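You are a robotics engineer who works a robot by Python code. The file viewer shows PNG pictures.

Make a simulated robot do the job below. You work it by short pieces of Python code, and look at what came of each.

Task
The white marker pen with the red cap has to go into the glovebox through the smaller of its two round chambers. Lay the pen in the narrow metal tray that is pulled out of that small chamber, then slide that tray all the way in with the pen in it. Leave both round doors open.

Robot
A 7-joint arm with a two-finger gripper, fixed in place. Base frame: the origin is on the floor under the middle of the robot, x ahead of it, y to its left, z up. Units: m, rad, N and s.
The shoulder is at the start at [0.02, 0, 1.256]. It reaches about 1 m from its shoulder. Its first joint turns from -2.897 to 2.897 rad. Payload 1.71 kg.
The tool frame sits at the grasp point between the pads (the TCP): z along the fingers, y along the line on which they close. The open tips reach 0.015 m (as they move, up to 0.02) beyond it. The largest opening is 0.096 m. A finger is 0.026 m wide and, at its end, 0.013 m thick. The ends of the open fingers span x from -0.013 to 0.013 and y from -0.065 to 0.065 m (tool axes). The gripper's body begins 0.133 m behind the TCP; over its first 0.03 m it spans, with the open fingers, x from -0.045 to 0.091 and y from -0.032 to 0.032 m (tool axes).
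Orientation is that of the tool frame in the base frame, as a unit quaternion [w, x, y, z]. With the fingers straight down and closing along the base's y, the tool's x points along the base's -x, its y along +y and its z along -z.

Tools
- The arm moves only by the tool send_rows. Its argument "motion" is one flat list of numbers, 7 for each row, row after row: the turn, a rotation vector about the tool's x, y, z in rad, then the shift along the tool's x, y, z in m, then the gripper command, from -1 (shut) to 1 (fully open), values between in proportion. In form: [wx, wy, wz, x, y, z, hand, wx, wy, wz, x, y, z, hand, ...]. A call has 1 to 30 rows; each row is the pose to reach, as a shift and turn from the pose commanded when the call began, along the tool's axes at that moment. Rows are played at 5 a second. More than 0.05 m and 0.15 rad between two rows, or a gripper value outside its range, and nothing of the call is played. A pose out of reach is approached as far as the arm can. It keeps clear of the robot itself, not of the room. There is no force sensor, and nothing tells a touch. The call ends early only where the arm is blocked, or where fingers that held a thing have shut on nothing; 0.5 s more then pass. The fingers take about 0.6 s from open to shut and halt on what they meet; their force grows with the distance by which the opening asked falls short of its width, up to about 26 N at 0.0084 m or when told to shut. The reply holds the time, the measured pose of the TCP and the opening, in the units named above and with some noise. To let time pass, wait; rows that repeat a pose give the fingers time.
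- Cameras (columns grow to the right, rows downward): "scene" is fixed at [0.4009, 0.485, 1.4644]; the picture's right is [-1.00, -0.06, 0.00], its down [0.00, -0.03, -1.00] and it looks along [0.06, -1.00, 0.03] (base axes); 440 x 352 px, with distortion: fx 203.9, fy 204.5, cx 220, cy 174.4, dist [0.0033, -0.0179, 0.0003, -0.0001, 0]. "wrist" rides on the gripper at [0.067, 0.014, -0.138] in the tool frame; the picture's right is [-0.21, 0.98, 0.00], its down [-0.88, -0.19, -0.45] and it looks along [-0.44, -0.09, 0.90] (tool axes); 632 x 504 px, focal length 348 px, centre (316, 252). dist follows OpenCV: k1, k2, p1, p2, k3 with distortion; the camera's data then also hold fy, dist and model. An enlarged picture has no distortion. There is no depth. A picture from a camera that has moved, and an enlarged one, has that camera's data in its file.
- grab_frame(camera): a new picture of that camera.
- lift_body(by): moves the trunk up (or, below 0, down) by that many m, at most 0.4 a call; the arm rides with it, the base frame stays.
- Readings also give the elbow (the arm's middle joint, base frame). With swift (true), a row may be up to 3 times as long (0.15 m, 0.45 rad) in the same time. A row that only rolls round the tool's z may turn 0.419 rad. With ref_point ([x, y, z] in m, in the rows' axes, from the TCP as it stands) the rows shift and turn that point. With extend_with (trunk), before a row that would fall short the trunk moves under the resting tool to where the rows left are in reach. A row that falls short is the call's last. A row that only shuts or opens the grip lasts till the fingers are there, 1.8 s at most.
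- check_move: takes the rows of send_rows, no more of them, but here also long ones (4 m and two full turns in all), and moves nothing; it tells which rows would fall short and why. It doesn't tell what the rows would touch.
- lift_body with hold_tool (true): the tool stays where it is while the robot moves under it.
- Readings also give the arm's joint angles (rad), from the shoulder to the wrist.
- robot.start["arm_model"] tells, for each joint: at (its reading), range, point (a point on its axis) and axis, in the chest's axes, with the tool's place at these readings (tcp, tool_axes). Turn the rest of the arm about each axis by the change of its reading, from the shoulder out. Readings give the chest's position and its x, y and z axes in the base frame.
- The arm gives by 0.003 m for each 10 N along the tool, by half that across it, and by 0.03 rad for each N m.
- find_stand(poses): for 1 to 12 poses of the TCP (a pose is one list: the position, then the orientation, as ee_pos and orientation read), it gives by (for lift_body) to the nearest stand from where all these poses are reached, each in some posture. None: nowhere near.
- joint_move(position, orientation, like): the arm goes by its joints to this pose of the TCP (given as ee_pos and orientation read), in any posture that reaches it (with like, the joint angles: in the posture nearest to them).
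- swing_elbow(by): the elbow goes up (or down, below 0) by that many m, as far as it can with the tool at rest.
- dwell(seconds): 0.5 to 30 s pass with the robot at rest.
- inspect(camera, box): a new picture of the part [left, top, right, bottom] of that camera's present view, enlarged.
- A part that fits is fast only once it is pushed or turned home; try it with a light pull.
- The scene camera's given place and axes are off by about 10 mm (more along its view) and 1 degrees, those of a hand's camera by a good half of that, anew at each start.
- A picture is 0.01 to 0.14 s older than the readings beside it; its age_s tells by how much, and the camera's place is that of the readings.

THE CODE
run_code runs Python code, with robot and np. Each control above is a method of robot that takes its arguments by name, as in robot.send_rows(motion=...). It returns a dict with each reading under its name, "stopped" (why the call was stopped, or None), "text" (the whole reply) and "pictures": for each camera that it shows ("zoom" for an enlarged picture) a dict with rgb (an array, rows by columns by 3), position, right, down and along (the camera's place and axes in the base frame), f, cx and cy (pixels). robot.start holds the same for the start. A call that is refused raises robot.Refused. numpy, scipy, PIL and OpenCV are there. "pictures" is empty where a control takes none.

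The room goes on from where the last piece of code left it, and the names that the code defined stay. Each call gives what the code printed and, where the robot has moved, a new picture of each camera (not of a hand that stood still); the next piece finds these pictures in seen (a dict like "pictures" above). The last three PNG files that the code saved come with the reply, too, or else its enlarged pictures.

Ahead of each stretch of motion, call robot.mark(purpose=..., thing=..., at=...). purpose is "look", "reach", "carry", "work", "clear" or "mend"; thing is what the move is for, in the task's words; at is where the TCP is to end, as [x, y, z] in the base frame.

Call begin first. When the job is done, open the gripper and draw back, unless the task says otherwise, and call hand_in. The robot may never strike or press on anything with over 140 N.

Request:
begin()

```text
The code runs in /workdir/runs/start0.
t: 0.0
ee_pos: [-0.1865, -0.4843, 1.375]
orientation: [0.0, -0.001, 1.0, -0.001]
grip_width: 0.0961
joint angles: [1.951, 0.356, 0.038, 1.283, -0.028, 1.496, -1.913]
elbow: [-0.0437, -0.1619, 1.6232]
trunk travel left (down, up): [-0.335, 0.05]
chest position: [-0.0207, 0.0007, 1.2556]
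chest axes: [[0.9999, -0.0004, 0.0164], [0.0004, 1.0, 0.0001], [-0.0164, -0.0001, 0.9999]]
at 0 s; pictures: scene, wrist
```

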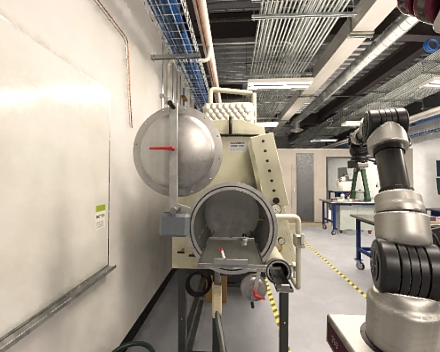

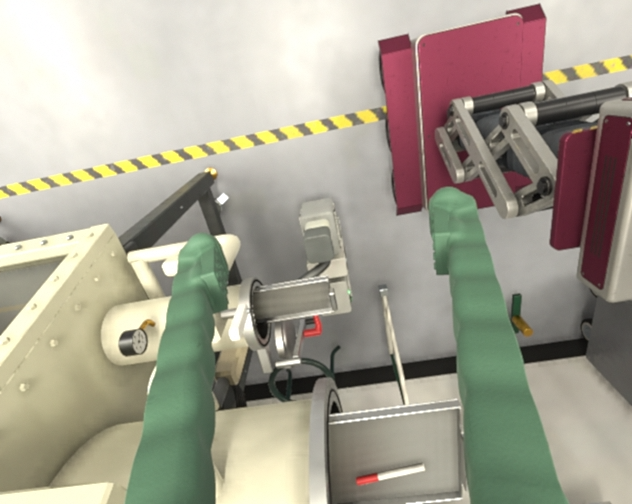

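```python
import json
for k,v in robot.start.items():
    if k=='pictures':
        for c,p in v.items():
            print(c,{a:(b if a!='rgb' else b.shape) for a,b in p.items()})
    else: print(k,v)
r=robot.inspect(camera='scene',box=[170,170,310,320])
p=r['pictures']['zoom']; print({a:(b if a!='rgb' else b.shape) for a,b in p.items()})
r=robot.inspect(camera='wrist',box=[210,240,380,380])
r=robot.inspect(camera='wrist',box=[310,375,490,504])
```

```text
stopped None
text t: 0.0
ee_pos: [-0.1865, -0.4843, 1.375]
orientation: [0.0, -0.001, 1.0, -0.001]
grip_width: 0.0961
joint angles: [1.951, 0.356, 0.038, 1.283, -0.028, 1.496, -1.913]
elbow: [-0.0437, -0.1619, 1.6232]
trunk travel left (down, up): [-0.335, 0.05]
chest position: [-0.0207, 0.0007, 1.2556]
chest axes: [[0.9999, -0.0004, 0.0164], [0.0004, 1.0, 0.0001], [-0.0164, -0.0001, 0.9999]]
t 0.0
ee_pos [-0.1865, -0.4843, 1.375]
orientation [0.0, -0.001, 1.0, -0.001]
grip_width 0.0961
joint angles [1.951, 0.356, 0.038, 1.283, -0.028, 1.496, -1.913]
elbow [-0.0437, -0.1619, 1.6232]
trunk travel left (down, up) [-0.335, 0.05]
chest position [-0.0207, 0.0007, 1.2556]
chest axes [[0.9999, -0.0004, 0.0164], [0.0004, 1.0, 0.0001], [-0.0164, -0.0001, 0.9999]]
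scene {'position': array([0.4009, 0.485 , 1.4644]), 'right': array([-0.9984, -0.056 ,  0.    ]), 'down': array([ 0.0018, -0.0326, -0.9995]), 'along': array([ 0.056 , -0.9979,  0.0327]), 'f': 203.9, 'cx': 220.0, 'cy': 174.4, 'fy': 204.5, 'dist': array([ 0.0033, -0.0179,  0.0003, -0.0001,  0.    ]), 'model': 'radial', 'age_s': 0.063, 'rgb': (352, 440, 3)}
wrist {'position': array([-0.2526, -0.4706,  1.5139]), 'right': array([ 0.2081,  0.9781, -0.0017]), 'down': array([ 0.8767, -0.1858,  0.4438]), 'along': array([ 0.4337, -0.0939, -0.8961]), 'f': 348.1, 'cx': 316.0, 'cy': 252.0, 'age_s': 0.03, 'rgb': (504, 632, 3)}
arm_model {'at': [1.95198, 0.35587, 0.0384, 1.28334, -0.02775, 1.49557, -1.91358], 'range': [[-2.86234, 2.86234], [-1.46608, 2.05949], [-2.56563, 2.56563], [0.03491, 2.56563], [-2.86234, 2.86234], [-2.00713, 2.00713], [-3.00197, 3.00197]], 'point': [[0.0379, 0.0001, -0.1695], [0.0406, 0.0001, -0.0002], [0.0269, -0.0389, 0.1133], [-0.0176, -0.1641, 0.3648], [-0.0548, -0.2678, 0.3965], [-0.1323, -0.4833, 0.3821], [-0.1345, -0.4834, 0.3122]], 'axis': [[-0.0164, -0.0001, -0.9999], [0.9281, -0.3719, -0.0152], [-0.1142, -0.3233, 0.9394], [0.941, -0.3383, -0.0021], [-0.3377, -0.9392, -0.0625], [0.9412, -0.3365, -0.0298], [-0.0323, -0.0019, -0.9995]], 'slides': [False, False, False, False, False, False, False], 'tcp': [-0.1406, -0.4838, 0.1253], 'tool_axes': [[-0.9995, 0.0004, 0.0323], [0.0003, 1.0, -0.0019], [-0.0323, -0.0019, -0.9995]]}
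{'position': array([0.4009, 0.485 , 1.4644]), 'right': array([-0.9984, -0.056 ,  0.    ]), 'down': array([ 0.0018, -0.0326, -0.9995]), 'along': array([ 0.056 , -0.9979,  0.0327]), 'f': 475.3, 'cx': 172.8, 'cy': 10.1, 'age_s': 0.063, 'rgb': (351, 440, 3)}
at 0 s; pictures: 002_zoom.png, 003_zoom.png, 004_zoom.png
```

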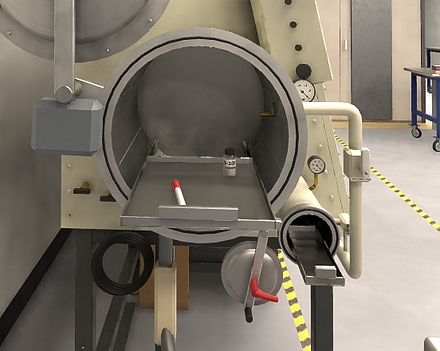

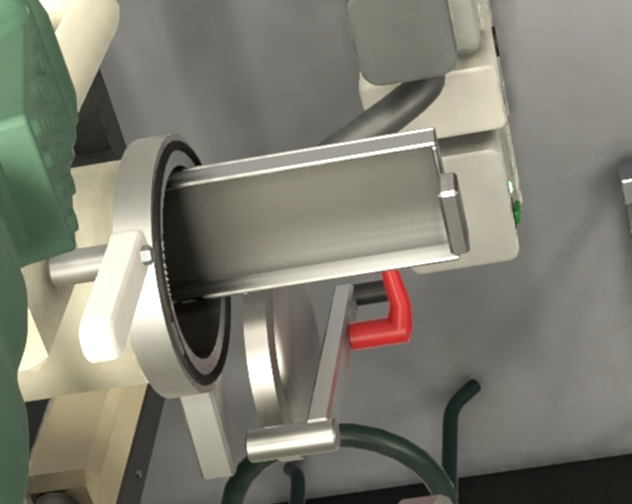

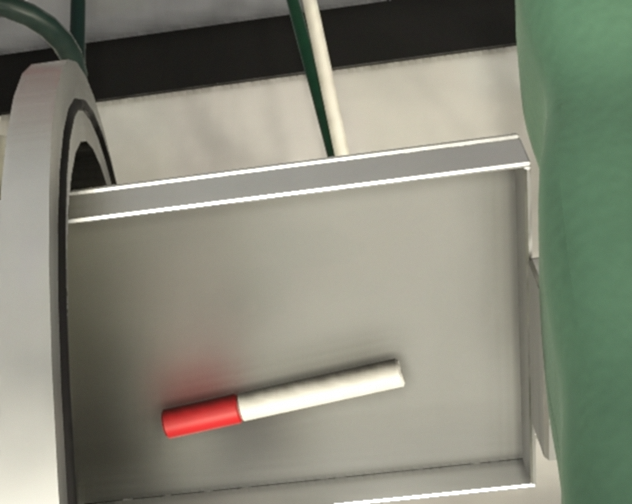

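```python
from PIL import Image
from scipy.spatial.transform import Rotation as R
def ray(p,u,v):
    d=np.array(p['along'])+np.array(p['right'])*(u-p['cx'])/p['f']+np.array(p['down'])*(v-p['cy'])/p.get('fy',p['f'])
    return np.array(p['position']),d/np.linalg.norm(d)
def tri(*rs):
    A=np.zeros((3,3));b=np.zeros(3)
    for o,d in rs:
        M=np.eye(3)-np.outer(d,d);A+=M;b+=M@o
    x=np.linalg.solve(A,b)
    return x,[float(np.linalg.norm(np.cross(x-o,d))) for o,d in rs]
def proj(p,x):
    d=np.array(x)-p['position'];z=d@p['along']
    return np.array([p['cx']+p['f']*(d@p['right'])/z,p['cy']+p.get('fy',p['f'])*(d@p['down'])/z])
def onz(p,u,v,z):
    o,d=ray(p,u,v);return o+d*(z-o[2])/d[2]
def zoom(cam,box,name=None,scale=1):
    p=robot.inspect(camera=cam,box=box)['pictures']['zoom']
    if name:
        im=Image.fromarray(p['rgb'])
        if scale!=1: im=im.resize((im.width*scale,im.height*scale),Image.LANCZOS)
        im.save(name)
    return p
np.set_printoptions(precision=4,suppress=True)
W0=robot.start['pictures']['wrist'];S0=robot.start['pictures']['scene']
wS=zoom('wrist',[210,240,380,380]); wP=zoom('wrist',[310,375,490,504])
sP=zoom('scene',[195,228,255,276],'sP.png',2)
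sS=zoom('scene',[250,252,310,300],'sS.png',2)
sA=zoom('scene',[140,130,320,320],'sA.png',2)
```

```text
at 0 s; pictures: sP.png, sS.png, sA.png
```

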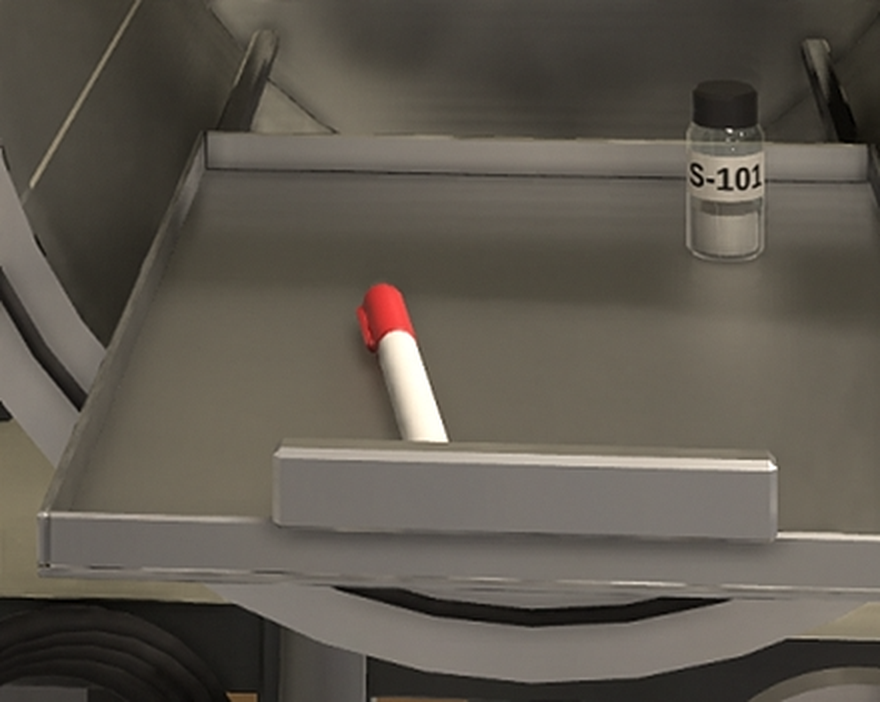

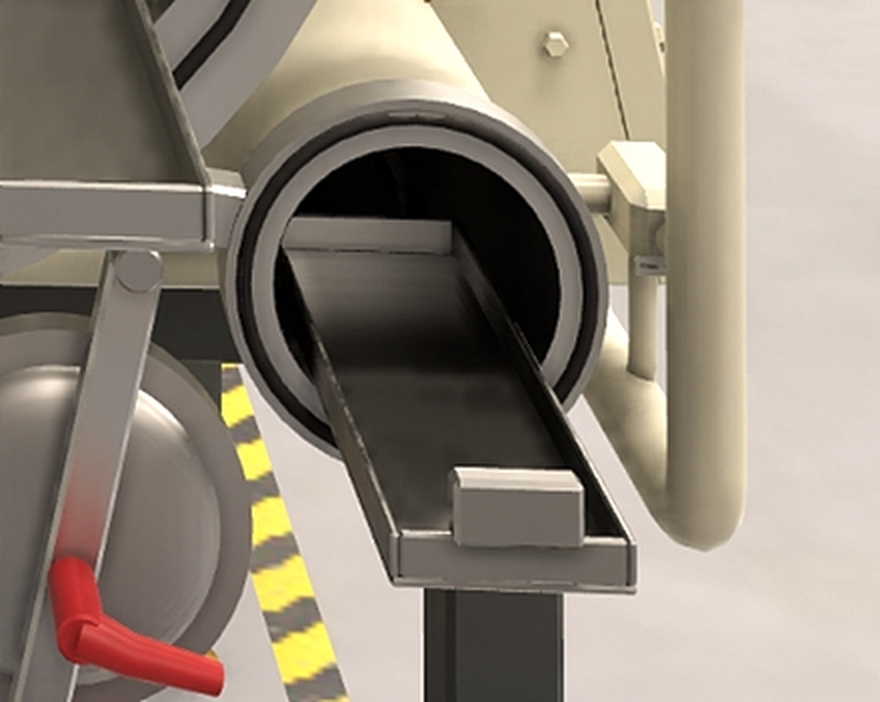

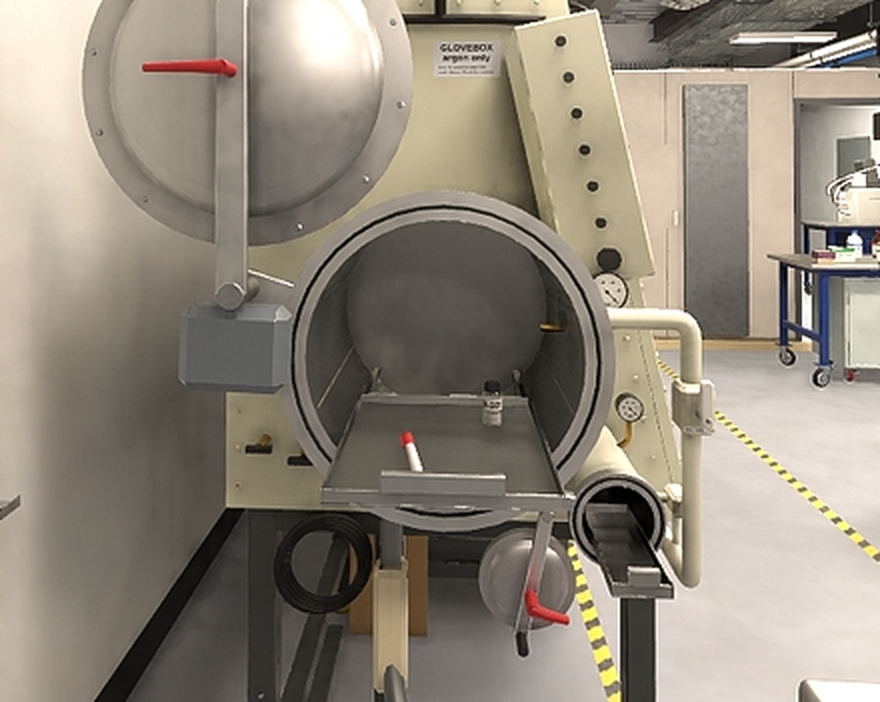

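```python
def T(n,a,b): 
    x,e=tri(ray(*a),ray(*b));print(n,x,np.round(e,4));return x
T('junction',(wP,240,408),(sP,397/2,340/2))
T('capend',(wP,165,424),(sP,381/2,295/2))
T('S -x top',(wS,437,146),(sS,632/2,540/2))
T('S -x bot',(wS,435,129),(sS,634/2,592/2))
T('S +x top',(wS,459,260),(sS,393/2,533/2))
T('L -x top',(wP,528,165),(sS,210/2,185/2))
T('L -x bot',(wP,518,135),(sS,210/2,248/2))
T('L +x top',(wP,535,485),(sP,42/2,513/2))
T('S handle top -x',(wS,456,193),(sS,582/2,485/2))
T('S handle top +x',(wS,468,252),(sS,458/2,482/2))
T('red tip',(wS,390,272),(sS,222/2,677/2))
T('red elbow',(wS,405,335),(sS,78/2,640/2))
for z in (1.12,1.14,1.16):
    print(z,onz(wP,165,424,z),onz(wP,403,373,z))
```

```text
junction [ 0.4406 -0.4993  1.1194] [0.0119 0.0119]
capend [ 0.4478 -0.5416  1.1194] [0.0126 0.0126]
S -x top [ 0.0981 -0.5243  0.9425] [0.0094 0.0094]
S -x bot [ 0.0974 -0.5248  0.9255] [0.0094 0.0094]
S +x top [ 0.1756 -0.5267  0.9405] [0.0097 0.0097]
L -x top [ 0.2655 -0.3449  1.1263] [0.0082 0.0082]
L -x bot [ 0.2657 -0.3436  1.1097] [0.0083 0.0083]
L +x top [ 0.5332 -0.3461  1.1239] [0.0098 0.0098]
S handle top -x [ 0.1161 -0.5182  0.9629] [0.0092 0.0092]
S handle top +x [ 0.1559 -0.519   0.9617] [0.0096 0.0096]
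red tip [ 0.2267 -0.5767  0.866 ] [0.0068 0.0068]
red elbow [ 0.2747 -0.5776  0.8743] [0.0094 0.0094]
1.12 [ 0.4226 -0.5365  1.12  ] [ 0.4047 -0.4092  1.12  ]
1.14 [ 0.3883 -0.5332  1.14  ] [ 0.3713 -0.4123  1.14  ]
1.16 [ 0.3541 -0.5298  1.16  ] [ 0.3379 -0.4154  1.16  ]
at 0 s; pictures: none, as the robot has not moved
```

```python
def ony(p,u,v,y):
    o,d=ray(p,u,v);return o+d*(y-o[1])/d[1]
print('L mouth',onz(wP,68,221,1.126),'S mouth',onz(wS,165,186,0.941),onz(wS,226,292,0.941))
for n,(u,v) in dict(doorc=(247,80),doorR=(412,80),doorB=(247,245),flT=(450,190),flR=(620,360),flL=(283,360),sflT=(620,476),sflL=(573,522),sflR=(668,522)).items():
    print(n,ony(sA,u/2,v/2,-0.56 if n[0]!='s' else -0.68))
def tiles(cam,n=4):
    W,H=(632,504) if cam=='wrist' else (440,352)
    out=[]
    for j in range(n):
        for i in range(n):
            out.append(robot.inspect(camera=cam,box=[round(i*W/n),round(j*H/n),round((i+1)*W/n),round((j+1)*H/n)])['pictures']['zoom'])
    return out
def Q(q): return R.from_quat([q[1],q[2],q[3],q[0]])
def toq(r): 
    q=r.as_quat();return [q[3],q[0],q[1],q[2]]
views=[]
def store():
    rs=[robot.grab_frame(camera='wrist') for _ in range(1)]
    tl=tiles('wrist')
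    views.append(dict(full=rs[0]['pictures']['wrist'],tiles=tl,r=rs[0]))
    return rs[0]
r=store(); print(r['text']); print(r.keys())
print([ (t['f'],t['cx'],t['cy']) for t in views[0]['tiles'][:3]],[t['position'] for t in views[0]['tiles'][:4]])
Rdown=R.from_matrix(np.array([[0,1,0],[1,0,0],[0,0,-1]]).T)
print(toq(Rdown))
Rpush=R.from_rotvec([-np.radians(55),0,0])*Rdown
print(Rpush.as_matrix())
print(robot.find_stand(poses=[[0.41,-0.46,1.13]+toq(Rdown),[0.13,-0.59,0.945]+toq(Rdown),[0.13,-0.48,0.96]+toq(Rpush),[0.13,-0.70,0.96]+toq(Rpush)])['text'])
fL0=zoom('wrist',[150,220,260,330],'fL.png');fR0=zoom('wrist',[400,175,510,285],'fR.png')
```

```text
L mouth [ 0.2473 -0.5552  1.126 ] S mouth [ 0.0836 -0.6685  0.941 ] [ 0.159 -0.655  0.941]
doorc [ 0.68   -0.56    1.6167]
doorR [ 0.4461 -0.56    1.6148]
doorB [ 0.6784 -0.56    1.3837]
flT [ 0.3934 -0.56    1.461 ]
flR [ 0.1629 -0.56    1.2298]
flL [ 0.6264 -0.56    1.2239]
sflT [ 0.1372 -0.68    1.0291]
sflL [ 0.2079 -0.68    0.959 ]
sflR [ 0.0668 -0.68    0.9624]
taken
dict_keys(['stopped', 'text', 'taken', 'pictures'])
[(1392.4, 1264.0, 1008.0), (1392.4, 632.0, 1008.0), (1392.4, 0.0, 1008.0)] [array([-0.2526, -0.4706,  1.5139]), array([-0.2526, -0.4706,  1.5139]), array([-0.2526, -0.4706,  1.5139]), array([-0.2526, -0.4706,  1.5139])]
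[np.float64(0.0), np.float64(0.7071067811865475), np.float64(0.7071067811865475), np.float64(0.0)]
[[ 0.      1.      0.    ]
 [ 0.5736  0.     -0.8192]
 [-0.8192  0.     -0.5736]]
by: 0.0
at 0 s; pictures: scene, wrist, fL.png, fR.png
```

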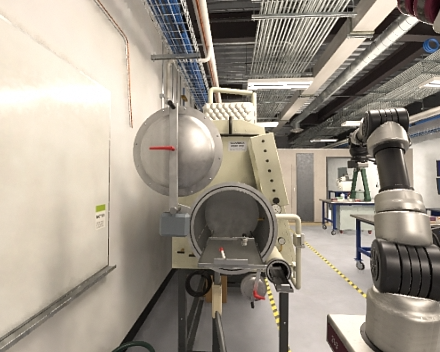

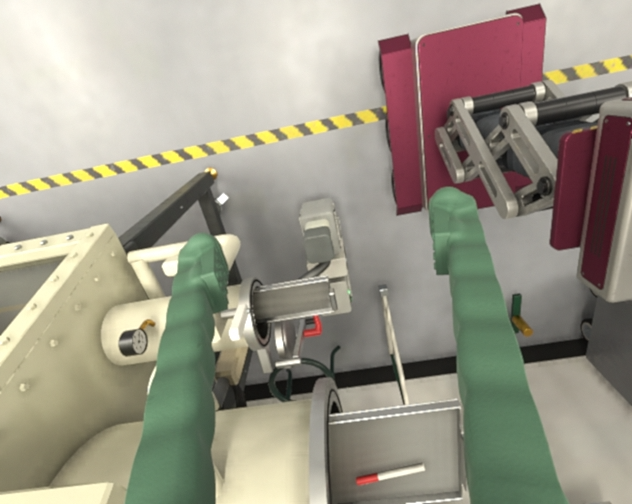

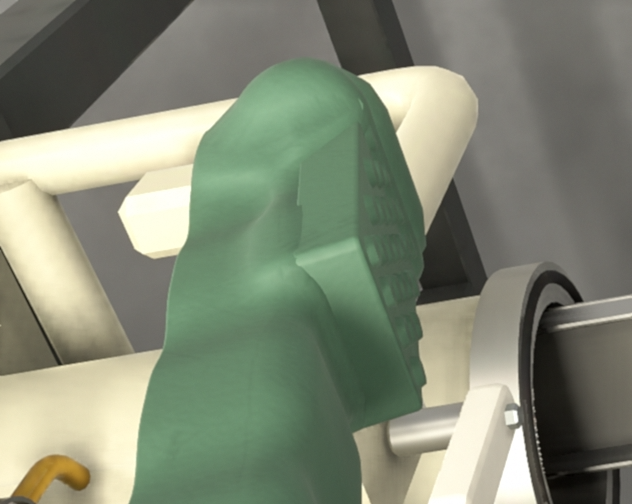

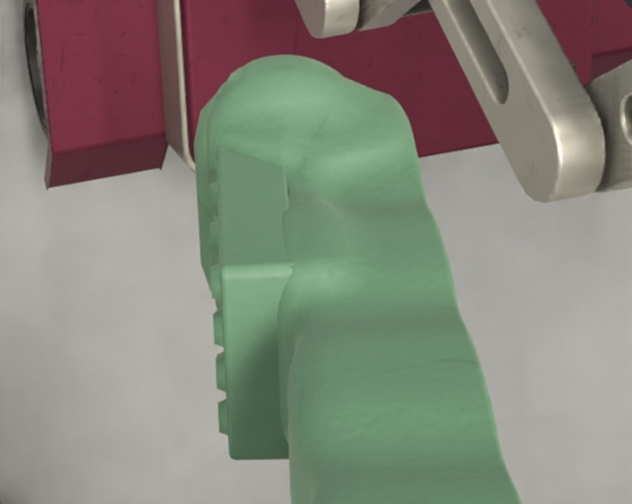

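```python
from scipy.spatial.transform import Slerp
cur=dict(p=np.array(robot.start['ee_pos']),R=Q(robot.start['orientation']),g=1.0)
views[0]['p']=cur['p'].copy();views[0]['R']=cur['R']
def rows_of(poses):
    m=[]
    for p,Rr,g in poses:
        m+=list((cur['R'].inv()*Rr).as_rotvec())+list(cur['R'].inv().apply(np.array(p)-cur['p']))+[float(g)]
    return [float(x) for x in m]
def line(p1,R1=None,g1=None,step=0.04,astep=0.11,frm=None,ease=True,n=None):
    p0,R0,g0=frm if frm else (cur['p'],cur['R'],cur['g'])
    R1=R0 if R1 is None else R1; g1=g0 if g1 is None else g1
    p1=np.array(p1,float);rv=(R0.inv()*R1).as_rotvec()
    k=1.3 if ease else 1
    if n is None: n=max(1,int(np.ceil(k*max(np.linalg.norm(p1-p0)/step,np.linalg.norm(rv)/astep))))
    out=[]
    for i in range(1,n+1):
        s=i/n
        if ease: s=0.4*s+0.6*(3*s*s-2*s**3)
        out.append((p0+(p1-p0)*s,R0*R.from_rotvec(rv*s),g0+(g1-g0)*s))
    return out
def go(poses,**kw):
    global last
    r=robot.send_rows(motion=rows_of(poses),**kw)
    cur.update(p=np.array(poses[-1][0]),R=poses[-1][1],g=poses[-1][2])
    last=r;print(r['text'])
    print('err',np.array(r['ee_pos'])-cur['p'],(cur['R'].inv()*Q(r['orientation'])).as_rotvec(),'stopped',r['stopped'])
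    return r
def chk(poses): print(robot.check_move(motion=rows_of(poses))['text'])
def gw(w): return 2*w/0.096-1
def Rz(deg): return R.from_rotvec([0,0,np.radians(deg)])
def storev():
    store();views[-1]['p']=np.array(last['ee_pos']);views[-1]['R']=Q(last['orientation'])
a=line([0.12,-0.465,1.29],Rz(40)*Rdown,gw(0.07),step=0.048)
b=line([0.41,-0.45,1.21],Rz(5)*Rdown,gw(0.05),frm=a[-1],step=0.048)
chk(a+b)
robot.mark(purpose='reach',thing='white marker pen with the red cap',at=[0.41,-0.465,1.13])
go(a);storev()
```

```text
every row is in reach
t: 2.7
ee_pos: [0.1203, -0.4642, 1.2893]
orientation: [-0.001, 0.422, 0.907, 0.0]
grip_width: 0.0702
joint angles: [1.377, 0.29, 0.087, 1.651, -0.045, 1.206, -0.405]
elbow: [0.054, -0.1472, 1.6308]
joints allow a turn about the tool's z of: [3.665, -3.491]
trunk travel left (down, up): [-0.335, 0.05]
chest position: [-0.0189, -0.001, 1.2553]
chest axes: [[0.9999, 0.0004, 0.0155], [-0.0004, 1.0, 0.0001], [-0.0155, -0.0001, 0.9999]]
err [ 0.0003  0.0008 -0.0007] [ 0.0008  0.0018 -0.0017] stopped None
at 3 s; pictures: scene, wrist, 047_zoom.png, 048_zoom.png, 049_zoom.png
```

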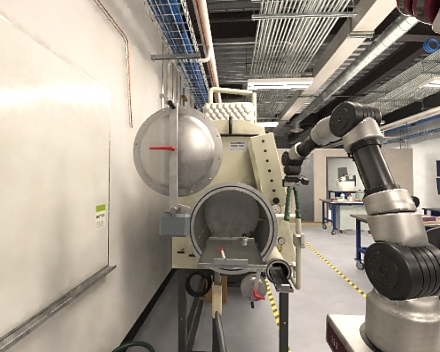

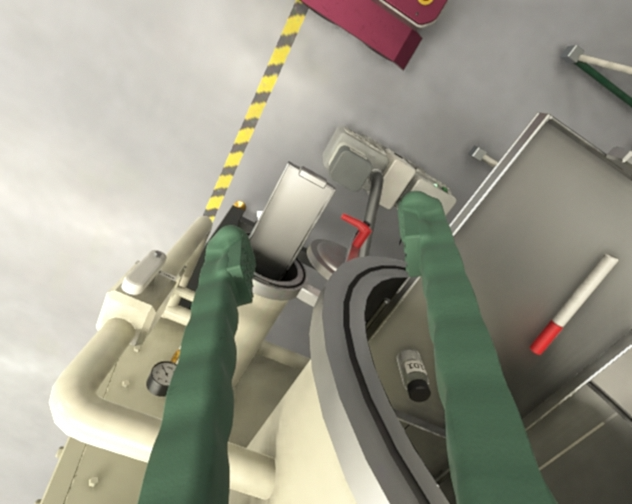

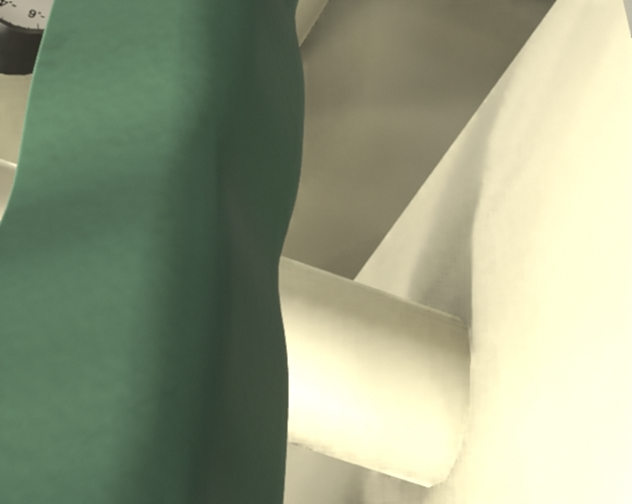

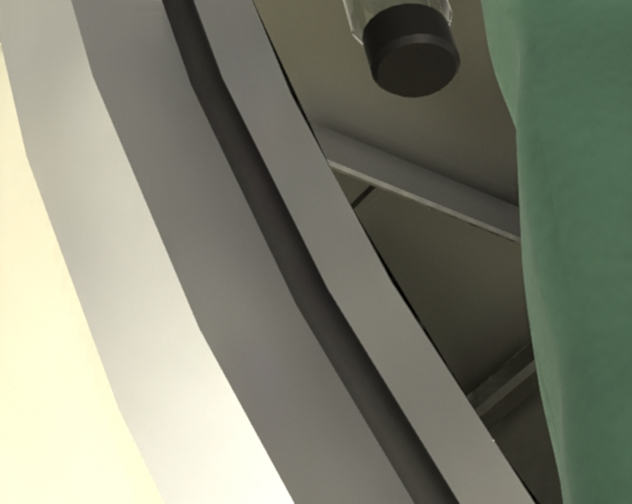

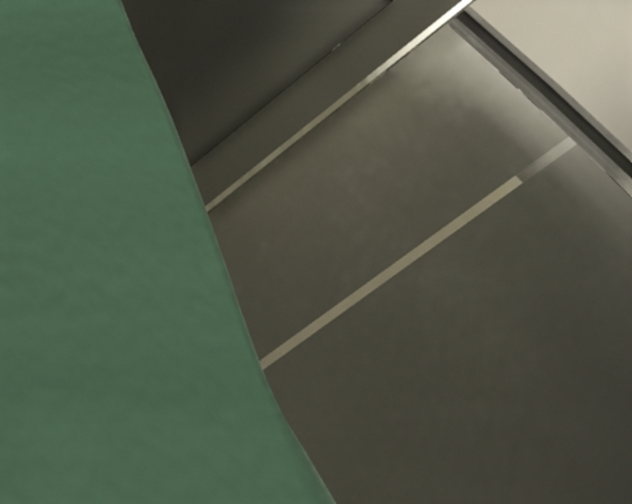

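```python
w1S=zoom('wrist',[210,155,390,305],'a.png',2)
w1P=zoom('wrist',[490,245,632,360],'b.png',2)
s1G=zoom('scene',[255,165,335,230],'c.png',2)
```

```text
at 3 s; pictures: a.png, b.png, c.png
```

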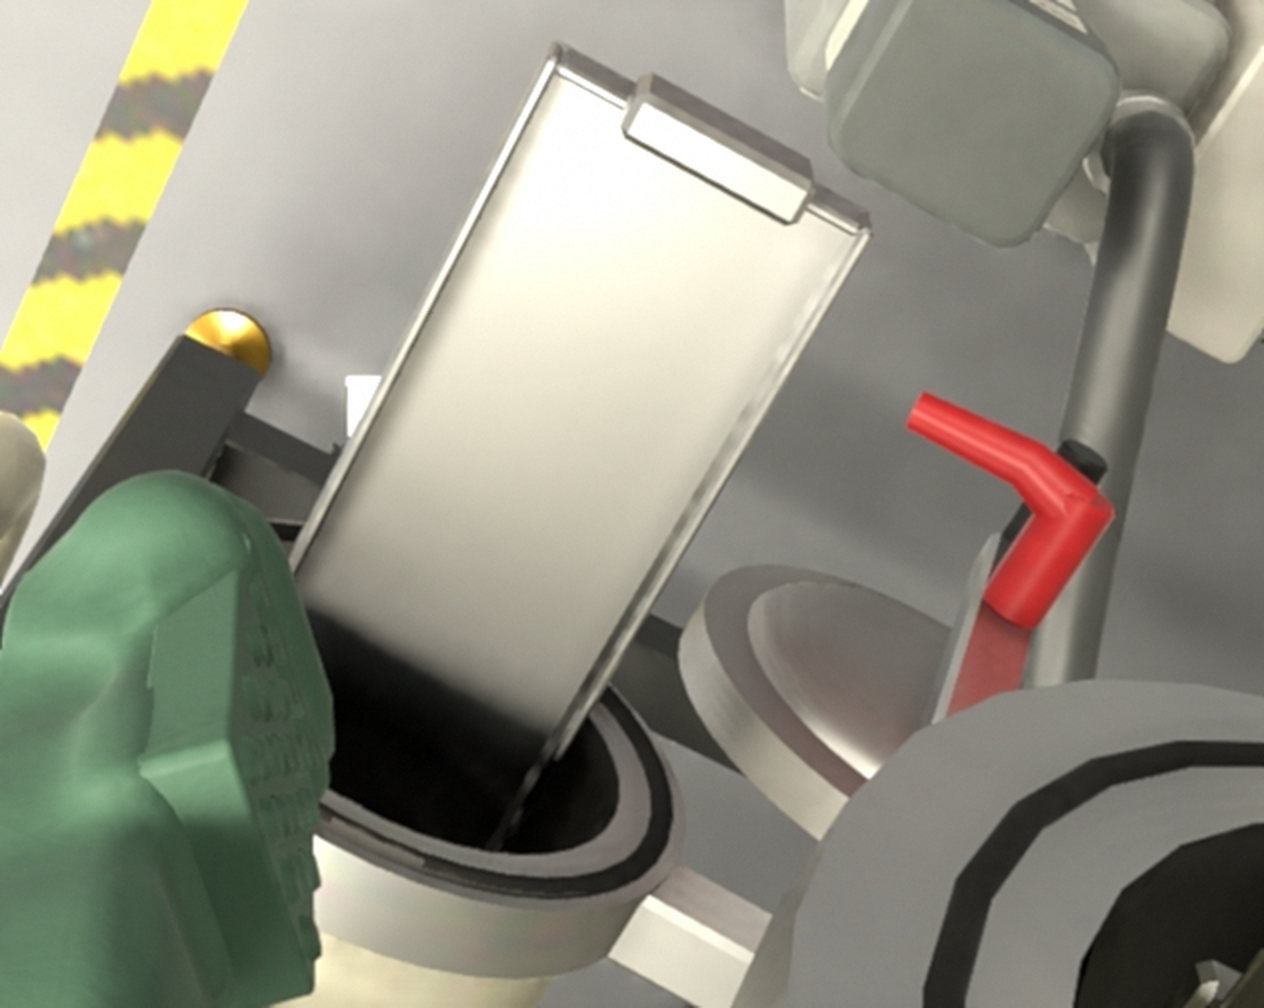

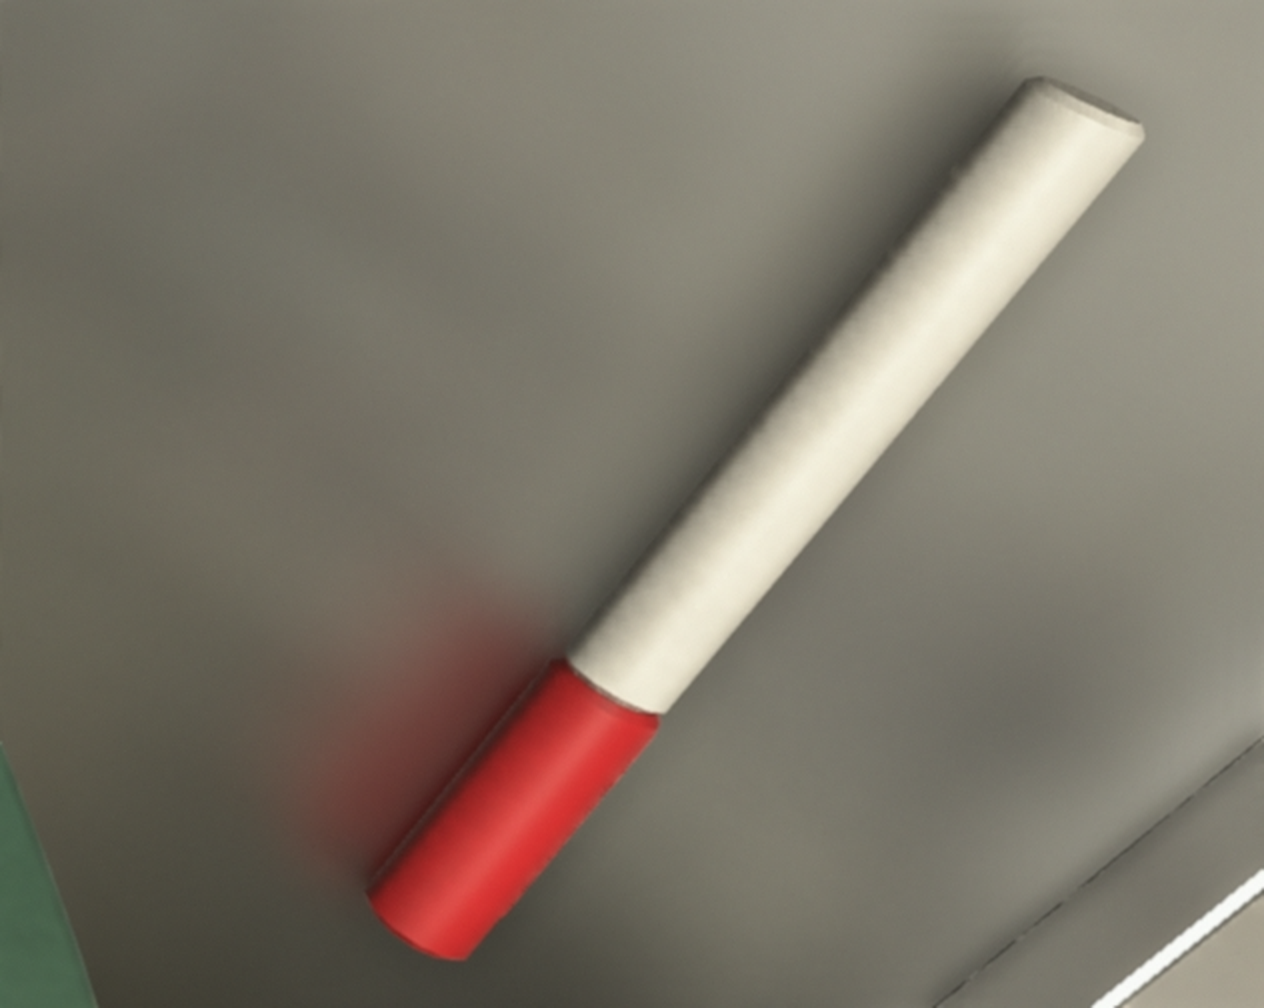

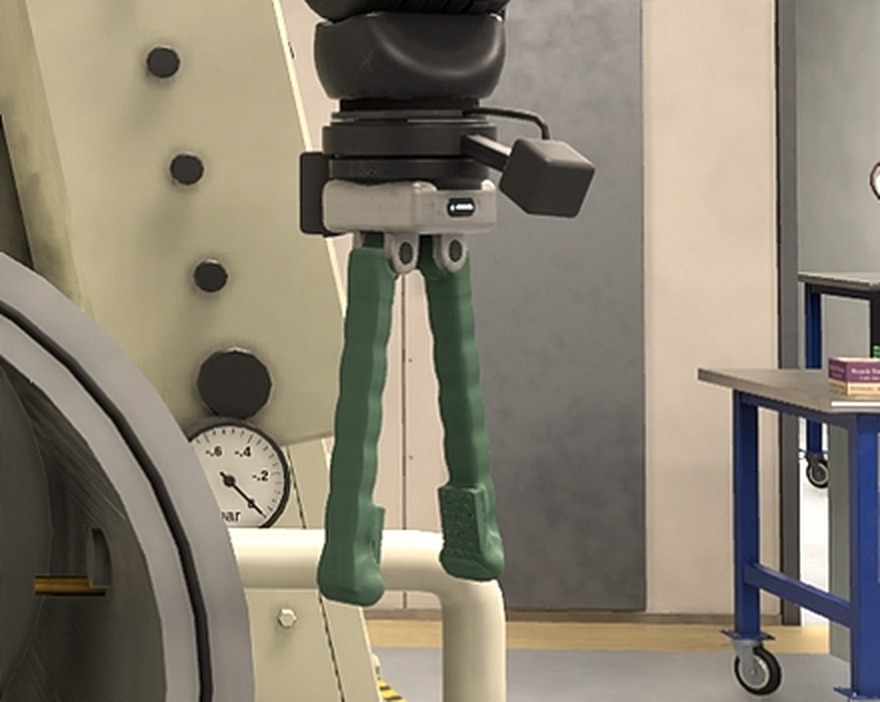

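```python
J=T('junction',(wP,240,408),(w1P,616/2,686/2))
C=T('capend',(wP,165,424),(w1P,418/2,927/2))
E=T('white end',(wP,402,373),(w1P,1088/2,103/2))
print(np.linalg.norm(E-C),(E+C)/2,np.degrees(np.arctan2(-(E-C)[0],(E-C)[1])))
T('S -x top',(wS,437,146),(w1S,553/2,58/2))
T('S +x top',(wS,459,260),(w1S,870/2,232/2))
T('red tip',(wS,390,272),(w1S,916/2,412/2))
T('L -x top',(wP,528,165),(views[1]['full'],549,117))
for s in (1,-1):
    x=cur['p']+cur['R'].apply([0,s*0.043,0.017]);print(x,proj(s1G,x)*2)
w1L=zoom('wrist',[490,100,632,215],'a.png',2)
```

```text
junction [ 0.4665 -0.498   1.0914] [0.0008 0.0008]
capend [ 0.4722 -0.5422  1.0921] [0.0012 0.0012]
white end [ 0.4511 -0.4053  1.0921] [0. 0.]
0.1384476789364391 [ 0.4616 -0.4738  1.0921] 8.77031150105772
S -x top [ 0.1039 -0.5216  0.9165] [0.0002 0.0002]
S +x top [ 0.1842 -0.5238  0.9136] [0.0006 0.0006]
red tip [ 0.2308 -0.5751  0.8495] [0.0008 0.0008]
L -x top [ 0.2786 -0.3366  1.1068] [0.0007 0.0007]
[ 0.1529 -0.4374  1.273 ] [360.72   642.3635]
[ 0.0871 -0.4926  1.273 ] [480.5216 617.0243]
at 3 s; pictures: a.png
```

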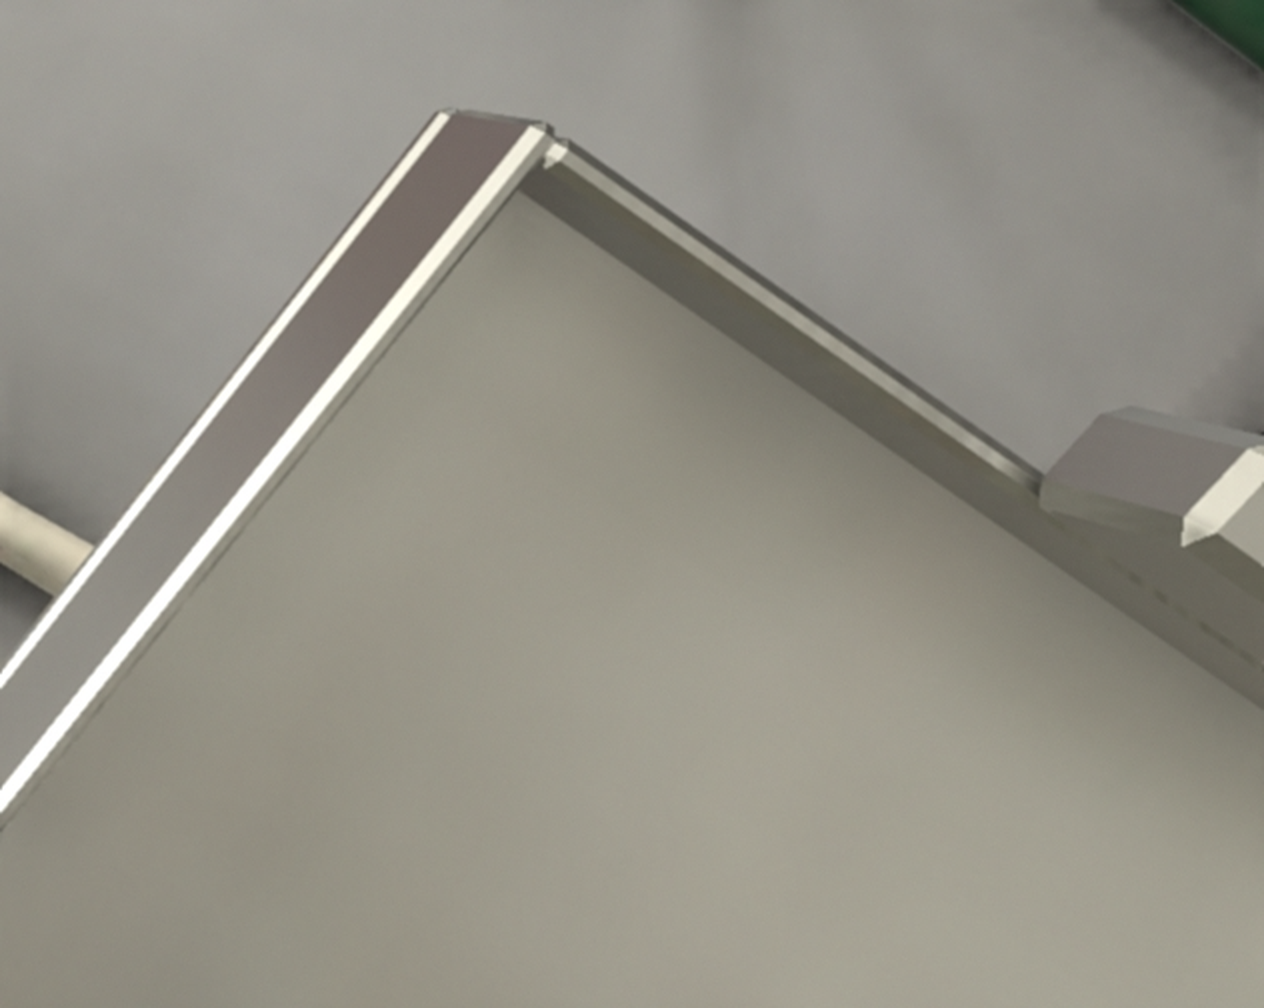

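```python
from scipy.optimize import least_squares
obs=[] # name, cam, pic, u, v, sigma(rad)
def O(n,c,p,u,v,s=0.0012): obs.append((n,c,p,u,v,s))
O('J','w',wP,240,408);O('J','w',w1P,308,343);O('J','s',sP,397/2,342/2)
O('C','w',wP,165,424);O('C','w',w1P,209,463.5);O('C','s',sP,381/2,300/2)
O('E','w',wP,402,373);O('E','w',w1P,544,51.5)
O('Sa','w',wS,437,146);O('Sa','w',w1S,553/2,29);O('Sa','s',sS,316,270)
O('Sb','w',wS,459,260);O('Sb','w',w1S,435,116);O('Sb','s',sS,393/2,533/2)
O('La','w',wP,528,163);O('La','w',w1L,553/2,131/2);O('La','s',sS,105,185/2)
O('Lab','w',wP,518,135);O('Lab','w',w1L,447/2,109/2);O('Lab','s',sS,105,124)
O('Lb','w',wP,535,485);O('Lb','s',sP,21,513/2)
O('red','w',wS,390,272,0.003);O('red','w',w1S,458,206);O('red','s',sS,111,677/2)
O('Ha','w',wS,456,193);O('Ha','s',sS,291,485/2);O('Ha','w',w1S,636/2,103/2)
O('Hb','w',wS,468,252);O('Hb','s',sS,229,241);O('Hb','w',w1S,810/2,194/2)
O('foot','w',W0,213,172,0.004);O('foot','w',w1S,229/2,345/2,0.004)
known=[(np.array([0.1529,-0.4374,1.2725]),'s',s1G,352/2,603/2,0.002),(np.array([0.0871,-0.4926,1.2725]),'s',s1G,472/2,579/2,0.002)]
def corr(p,c,cal=None):
    cal=CAL if cal is None else cal
    k=cal[:6] if c=='w' else cal[6:12]
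    M=np.array([p['right'],p['down'],p['along']]).T
    M2=M@R.from_rotvec(k[:3]).as_matrix()
    q=dict(p);q.update(position=p['position']+M@k[3:],right=M2[:,0],down=M2[:,1],along=M2[:,2]);return q
extra=[]
def BA():
    global CAL,P
    names=sorted({o[0] for o in obs})
    x0=np.concatenate([np.zeros(12)]+[tri(*[ray(o[2],o[3],o[4]) for o in obs if o[0]==n])[0] for n in names])
    def res(x):
        Pp={n:x[12+3*i:15+3*i] for i,n in enumerate(names)}
        r=list(x[:3]/0.008)+list(x[3:6]/0.005)+list(x[6:9]/0.015)+list(x[9:12]/np.array([.01,.01,.02]))
        for n,c,p,u,v,s in obs: r+=list((proj(corr(p,c,x),Pp[n])-[u,v])/p['f']/s)
        for X,c,p,u,v,s in known: r+=list((proj(corr(p,c,x),X)-[u,v])/p['f']/s)
        for a_,b_ in (('Sa','Sb'),('La','Lb'),('Ha','Hb'),('C','E'),('J','E')): r.append((Pp[a_][2]-Pp[b_][2])/0.001)
        for f in extra: r+=list(f(x,Pp))
        return np.array(r)
    s=least_squares(res,x0,loss='soft_l1')
    cov=np.linalg.inv(s.jac.T@s.jac);sd=np.sqrt(np.diag(cov))
    CAL=s.x[:12];P={n:s.x[12+3*i:15+3*i] for i,n in enumerate(names)}
    print('cost',s.cost,'max',np.abs(s.fun).max(),'\ncal',CAL,'\nsd',sd[:12])
    for i,n in enumerate(names): print(n,P[n],sd[12+3*i:15+3*i])
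    return s
s=BA()
# finger pad corners in tool frame
def toolray(p,u,v,vw):
    o,d=ray(p,u,v);return vw['R'].inv().apply(o-vw['p']),vw['R'].inv().apply(d)
for cal in (np.zeros(12),CAL):
  for (pl,pr) in (((357,240),(222,266)),((421,410),(230,458))):
    o,d=toolray(corr(fL0,'w',cal),*pl,views[0]);a_=o+d*(-0.047-o[1])/d[1]
    o,d=toolray(corr(fR0,'w',cal),*pr,views[0]);b_=o+d*(0.047-o[1])/d[1]
    print(a_,b_)
```

```text
cost 12.383600506198473 max 3.140087240151671 
cal [-0.0071 -0.0052 -0.0142 -0.0018  0.0026  0.0001  0.0002 -0.0001 -0.003
  0.0039  0.0186  0.0035] 
sd [0.0023 0.0036 0.0055 0.0027 0.0026 0.0031 0.0072 0.0065 0.005  0.0065
 0.0077 0.0122]
C [ 0.4485 -0.5379  1.1131] [0.0042 0.0032 0.0028]
E [ 0.4248 -0.4083  1.1132] [0.0041 0.0039 0.0028]
Ha [ 0.1194 -0.5213  0.9533] [0.0018 0.0024 0.0032]
Hb [ 0.1595 -0.5207  0.9532] [0.002  0.0024 0.0032]
J [ 0.441  -0.4957  1.1132] [0.0041 0.0034 0.0028]
La [ 0.2682 -0.3413  1.1182] [0.0026 0.0041 0.0025]
Lab [ 0.2674 -0.3412  1.1019] [0.0026 0.004  0.0024]
Lb [ 0.5316 -0.3423  1.1182] [0.0049 0.0048 0.0028]
Sa [ 0.1012 -0.5266  0.933 ] [0.0017 0.0023 0.0034]
Sb [ 0.1786 -0.5273  0.9327] [0.0021 0.0024 0.0034]
foot [ 0.0247 -1.014  -0.0055] [0.0059 0.0157 0.0403]
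red [ 0.2274 -0.5812  0.8546] [0.0026 0.0022 0.0048]
[ 0.0005 -0.047  -0.004 ] [ 0.0049  0.047  -0.0158]
[-0.0195 -0.047  -0.0048] [-0.0151  0.047  -0.0141]
[ 0.0008 -0.047  -0.0132] [-0.0032  0.047  -0.0049]
[-0.0184 -0.047  -0.0136] [-0.0247  0.047  -0.0039]
at 3 s; pictures: none, as the robot has not moved
```

```python
s1F=zoom('scene',[278,203,308,227],'a.png',2)
fL1=zoom('wrist',[180,215,290,320],'b.png');fR1=zoom('wrist',[370,180,480,285],'c.png')
c1=corr(w1S,'w');cs=corr(sS,'s');c0=corr(wS,'w')
# small flange face outer circle: fit centre, radius
pts=[(c1,684/2,820/2),(c1,640/2,897/2),(c1,520/2,907/2),(c1,400/2,875/2),(c1,650/2,738/2),(c1,612/2,690/2),
     (cs,607/2,290/2),(cs,225/2,280/2),(cs,417/2,100/2),(cs,566/2,410/2),(cs,280/2,420/2),
     (c0,168,136),(c0,152,215),(c0,205,394),(c0,230,320)]
def fitc(pts,x0):
    def f(x): return [np.hypot(*(ony(p,u,v,x[1])[[0,2]]-x[[0,2]]))-x[3] for p,u,v in pts]
    s=least_squares(f,x0);print(s.x,s.fun);return s.x
SF=fitc(pts,np.array([0.14,-0.67,0.945,0.07]))
```

```text
[ 0.1392 -0.6708  0.9501  0.0707] [ 0.0004  0.0009 -0.0004 -0.0007 -0.0009 -0.0008  0.0006  0.0005  0.0002
 -0.0003  0.0005  0.0013 -0.0013  0.0007 -0.0005]
at 3 s; pictures: a.png, b.png, c.png
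```

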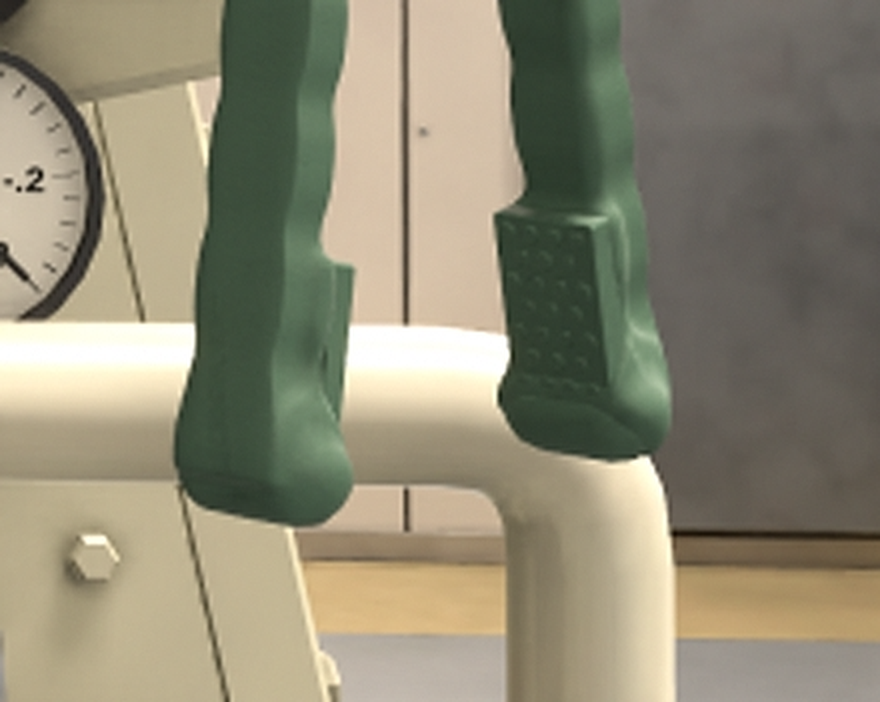

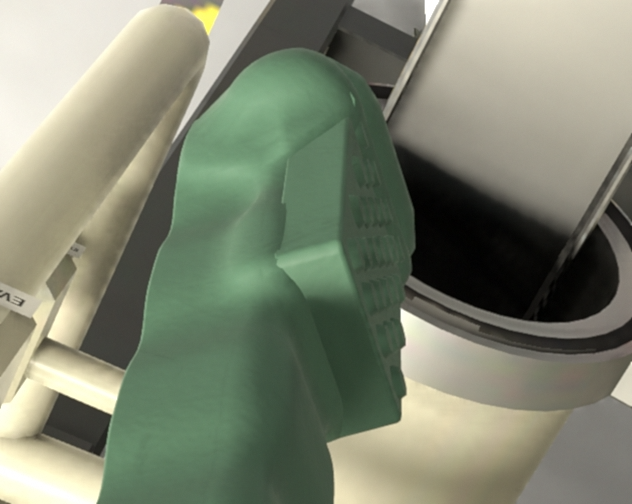

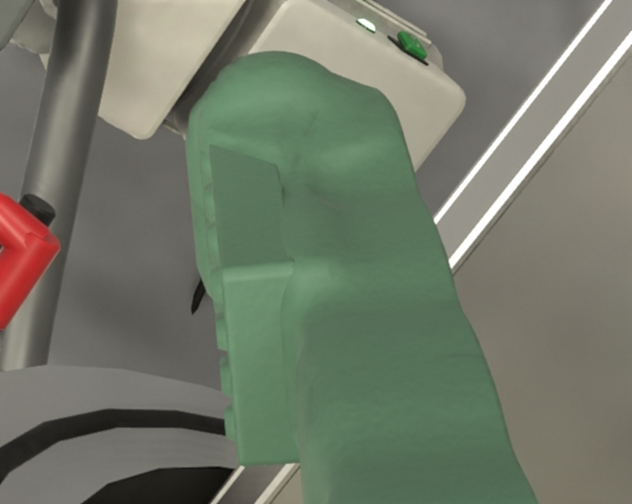

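```python
def Rt(tilt,yaw=0): return Rz(yaw)*R.from_rotvec([-np.radians(tilt),0,0])*Rdown
Rg=Rt(25,10.3)
G=np.array([0.4356,-0.4673,1.128])
robot.mark(purpose='reach',thing='white marker pen with the red cap',at=list(map(float,G)))
a=line(G-0.05*Rg.apply([0,0,1]),Rg,gw(0.045),step=0.048)
chk(a);go(a);storev()
w2=views[2]['full']
print([proj(corr(w2,'w'),P[n]) for n in 'CJE'])
w2P=zoom('wrist',[140,70,500,358],'a.png',2)
s2=zoom('scene',[200,226,245,262],'b.png',2)
```

```text
every row is in reach
t: 5.2
ee_pos: [0.4417, -0.446, 1.1707]
orientation: [0.163, 0.627, 0.748, -0.141]
grip_width: 0.0451
joint angles: [0.641, 0.489, -0.122, 1.768, -0.379, 0.559, 0.949]
elbow: [0.1937, -0.1371, 1.5943]
joints allow a turn about the tool's z of: [3.142, -4.538]
trunk travel left (down, up): [-0.335, 0.05]
chest position: [0.0238, -0.0003, 1.2556]
chest axes: [[0.9998, -0.0001, -0.0195], [0.0001, 1.0, 0.0002], [0.0195, -0.0002, 0.9998]]
err [ 0.0099  0.0005 -0.0026] [0.0083 0.0017 0.0024] stopped None
[array([324.0085, 262.9646]), array([313.0931, 225.1861]), array([274.2993,  95.746 ])]
at 5 s; pictures: scene, wrist, a.png, b.png
```

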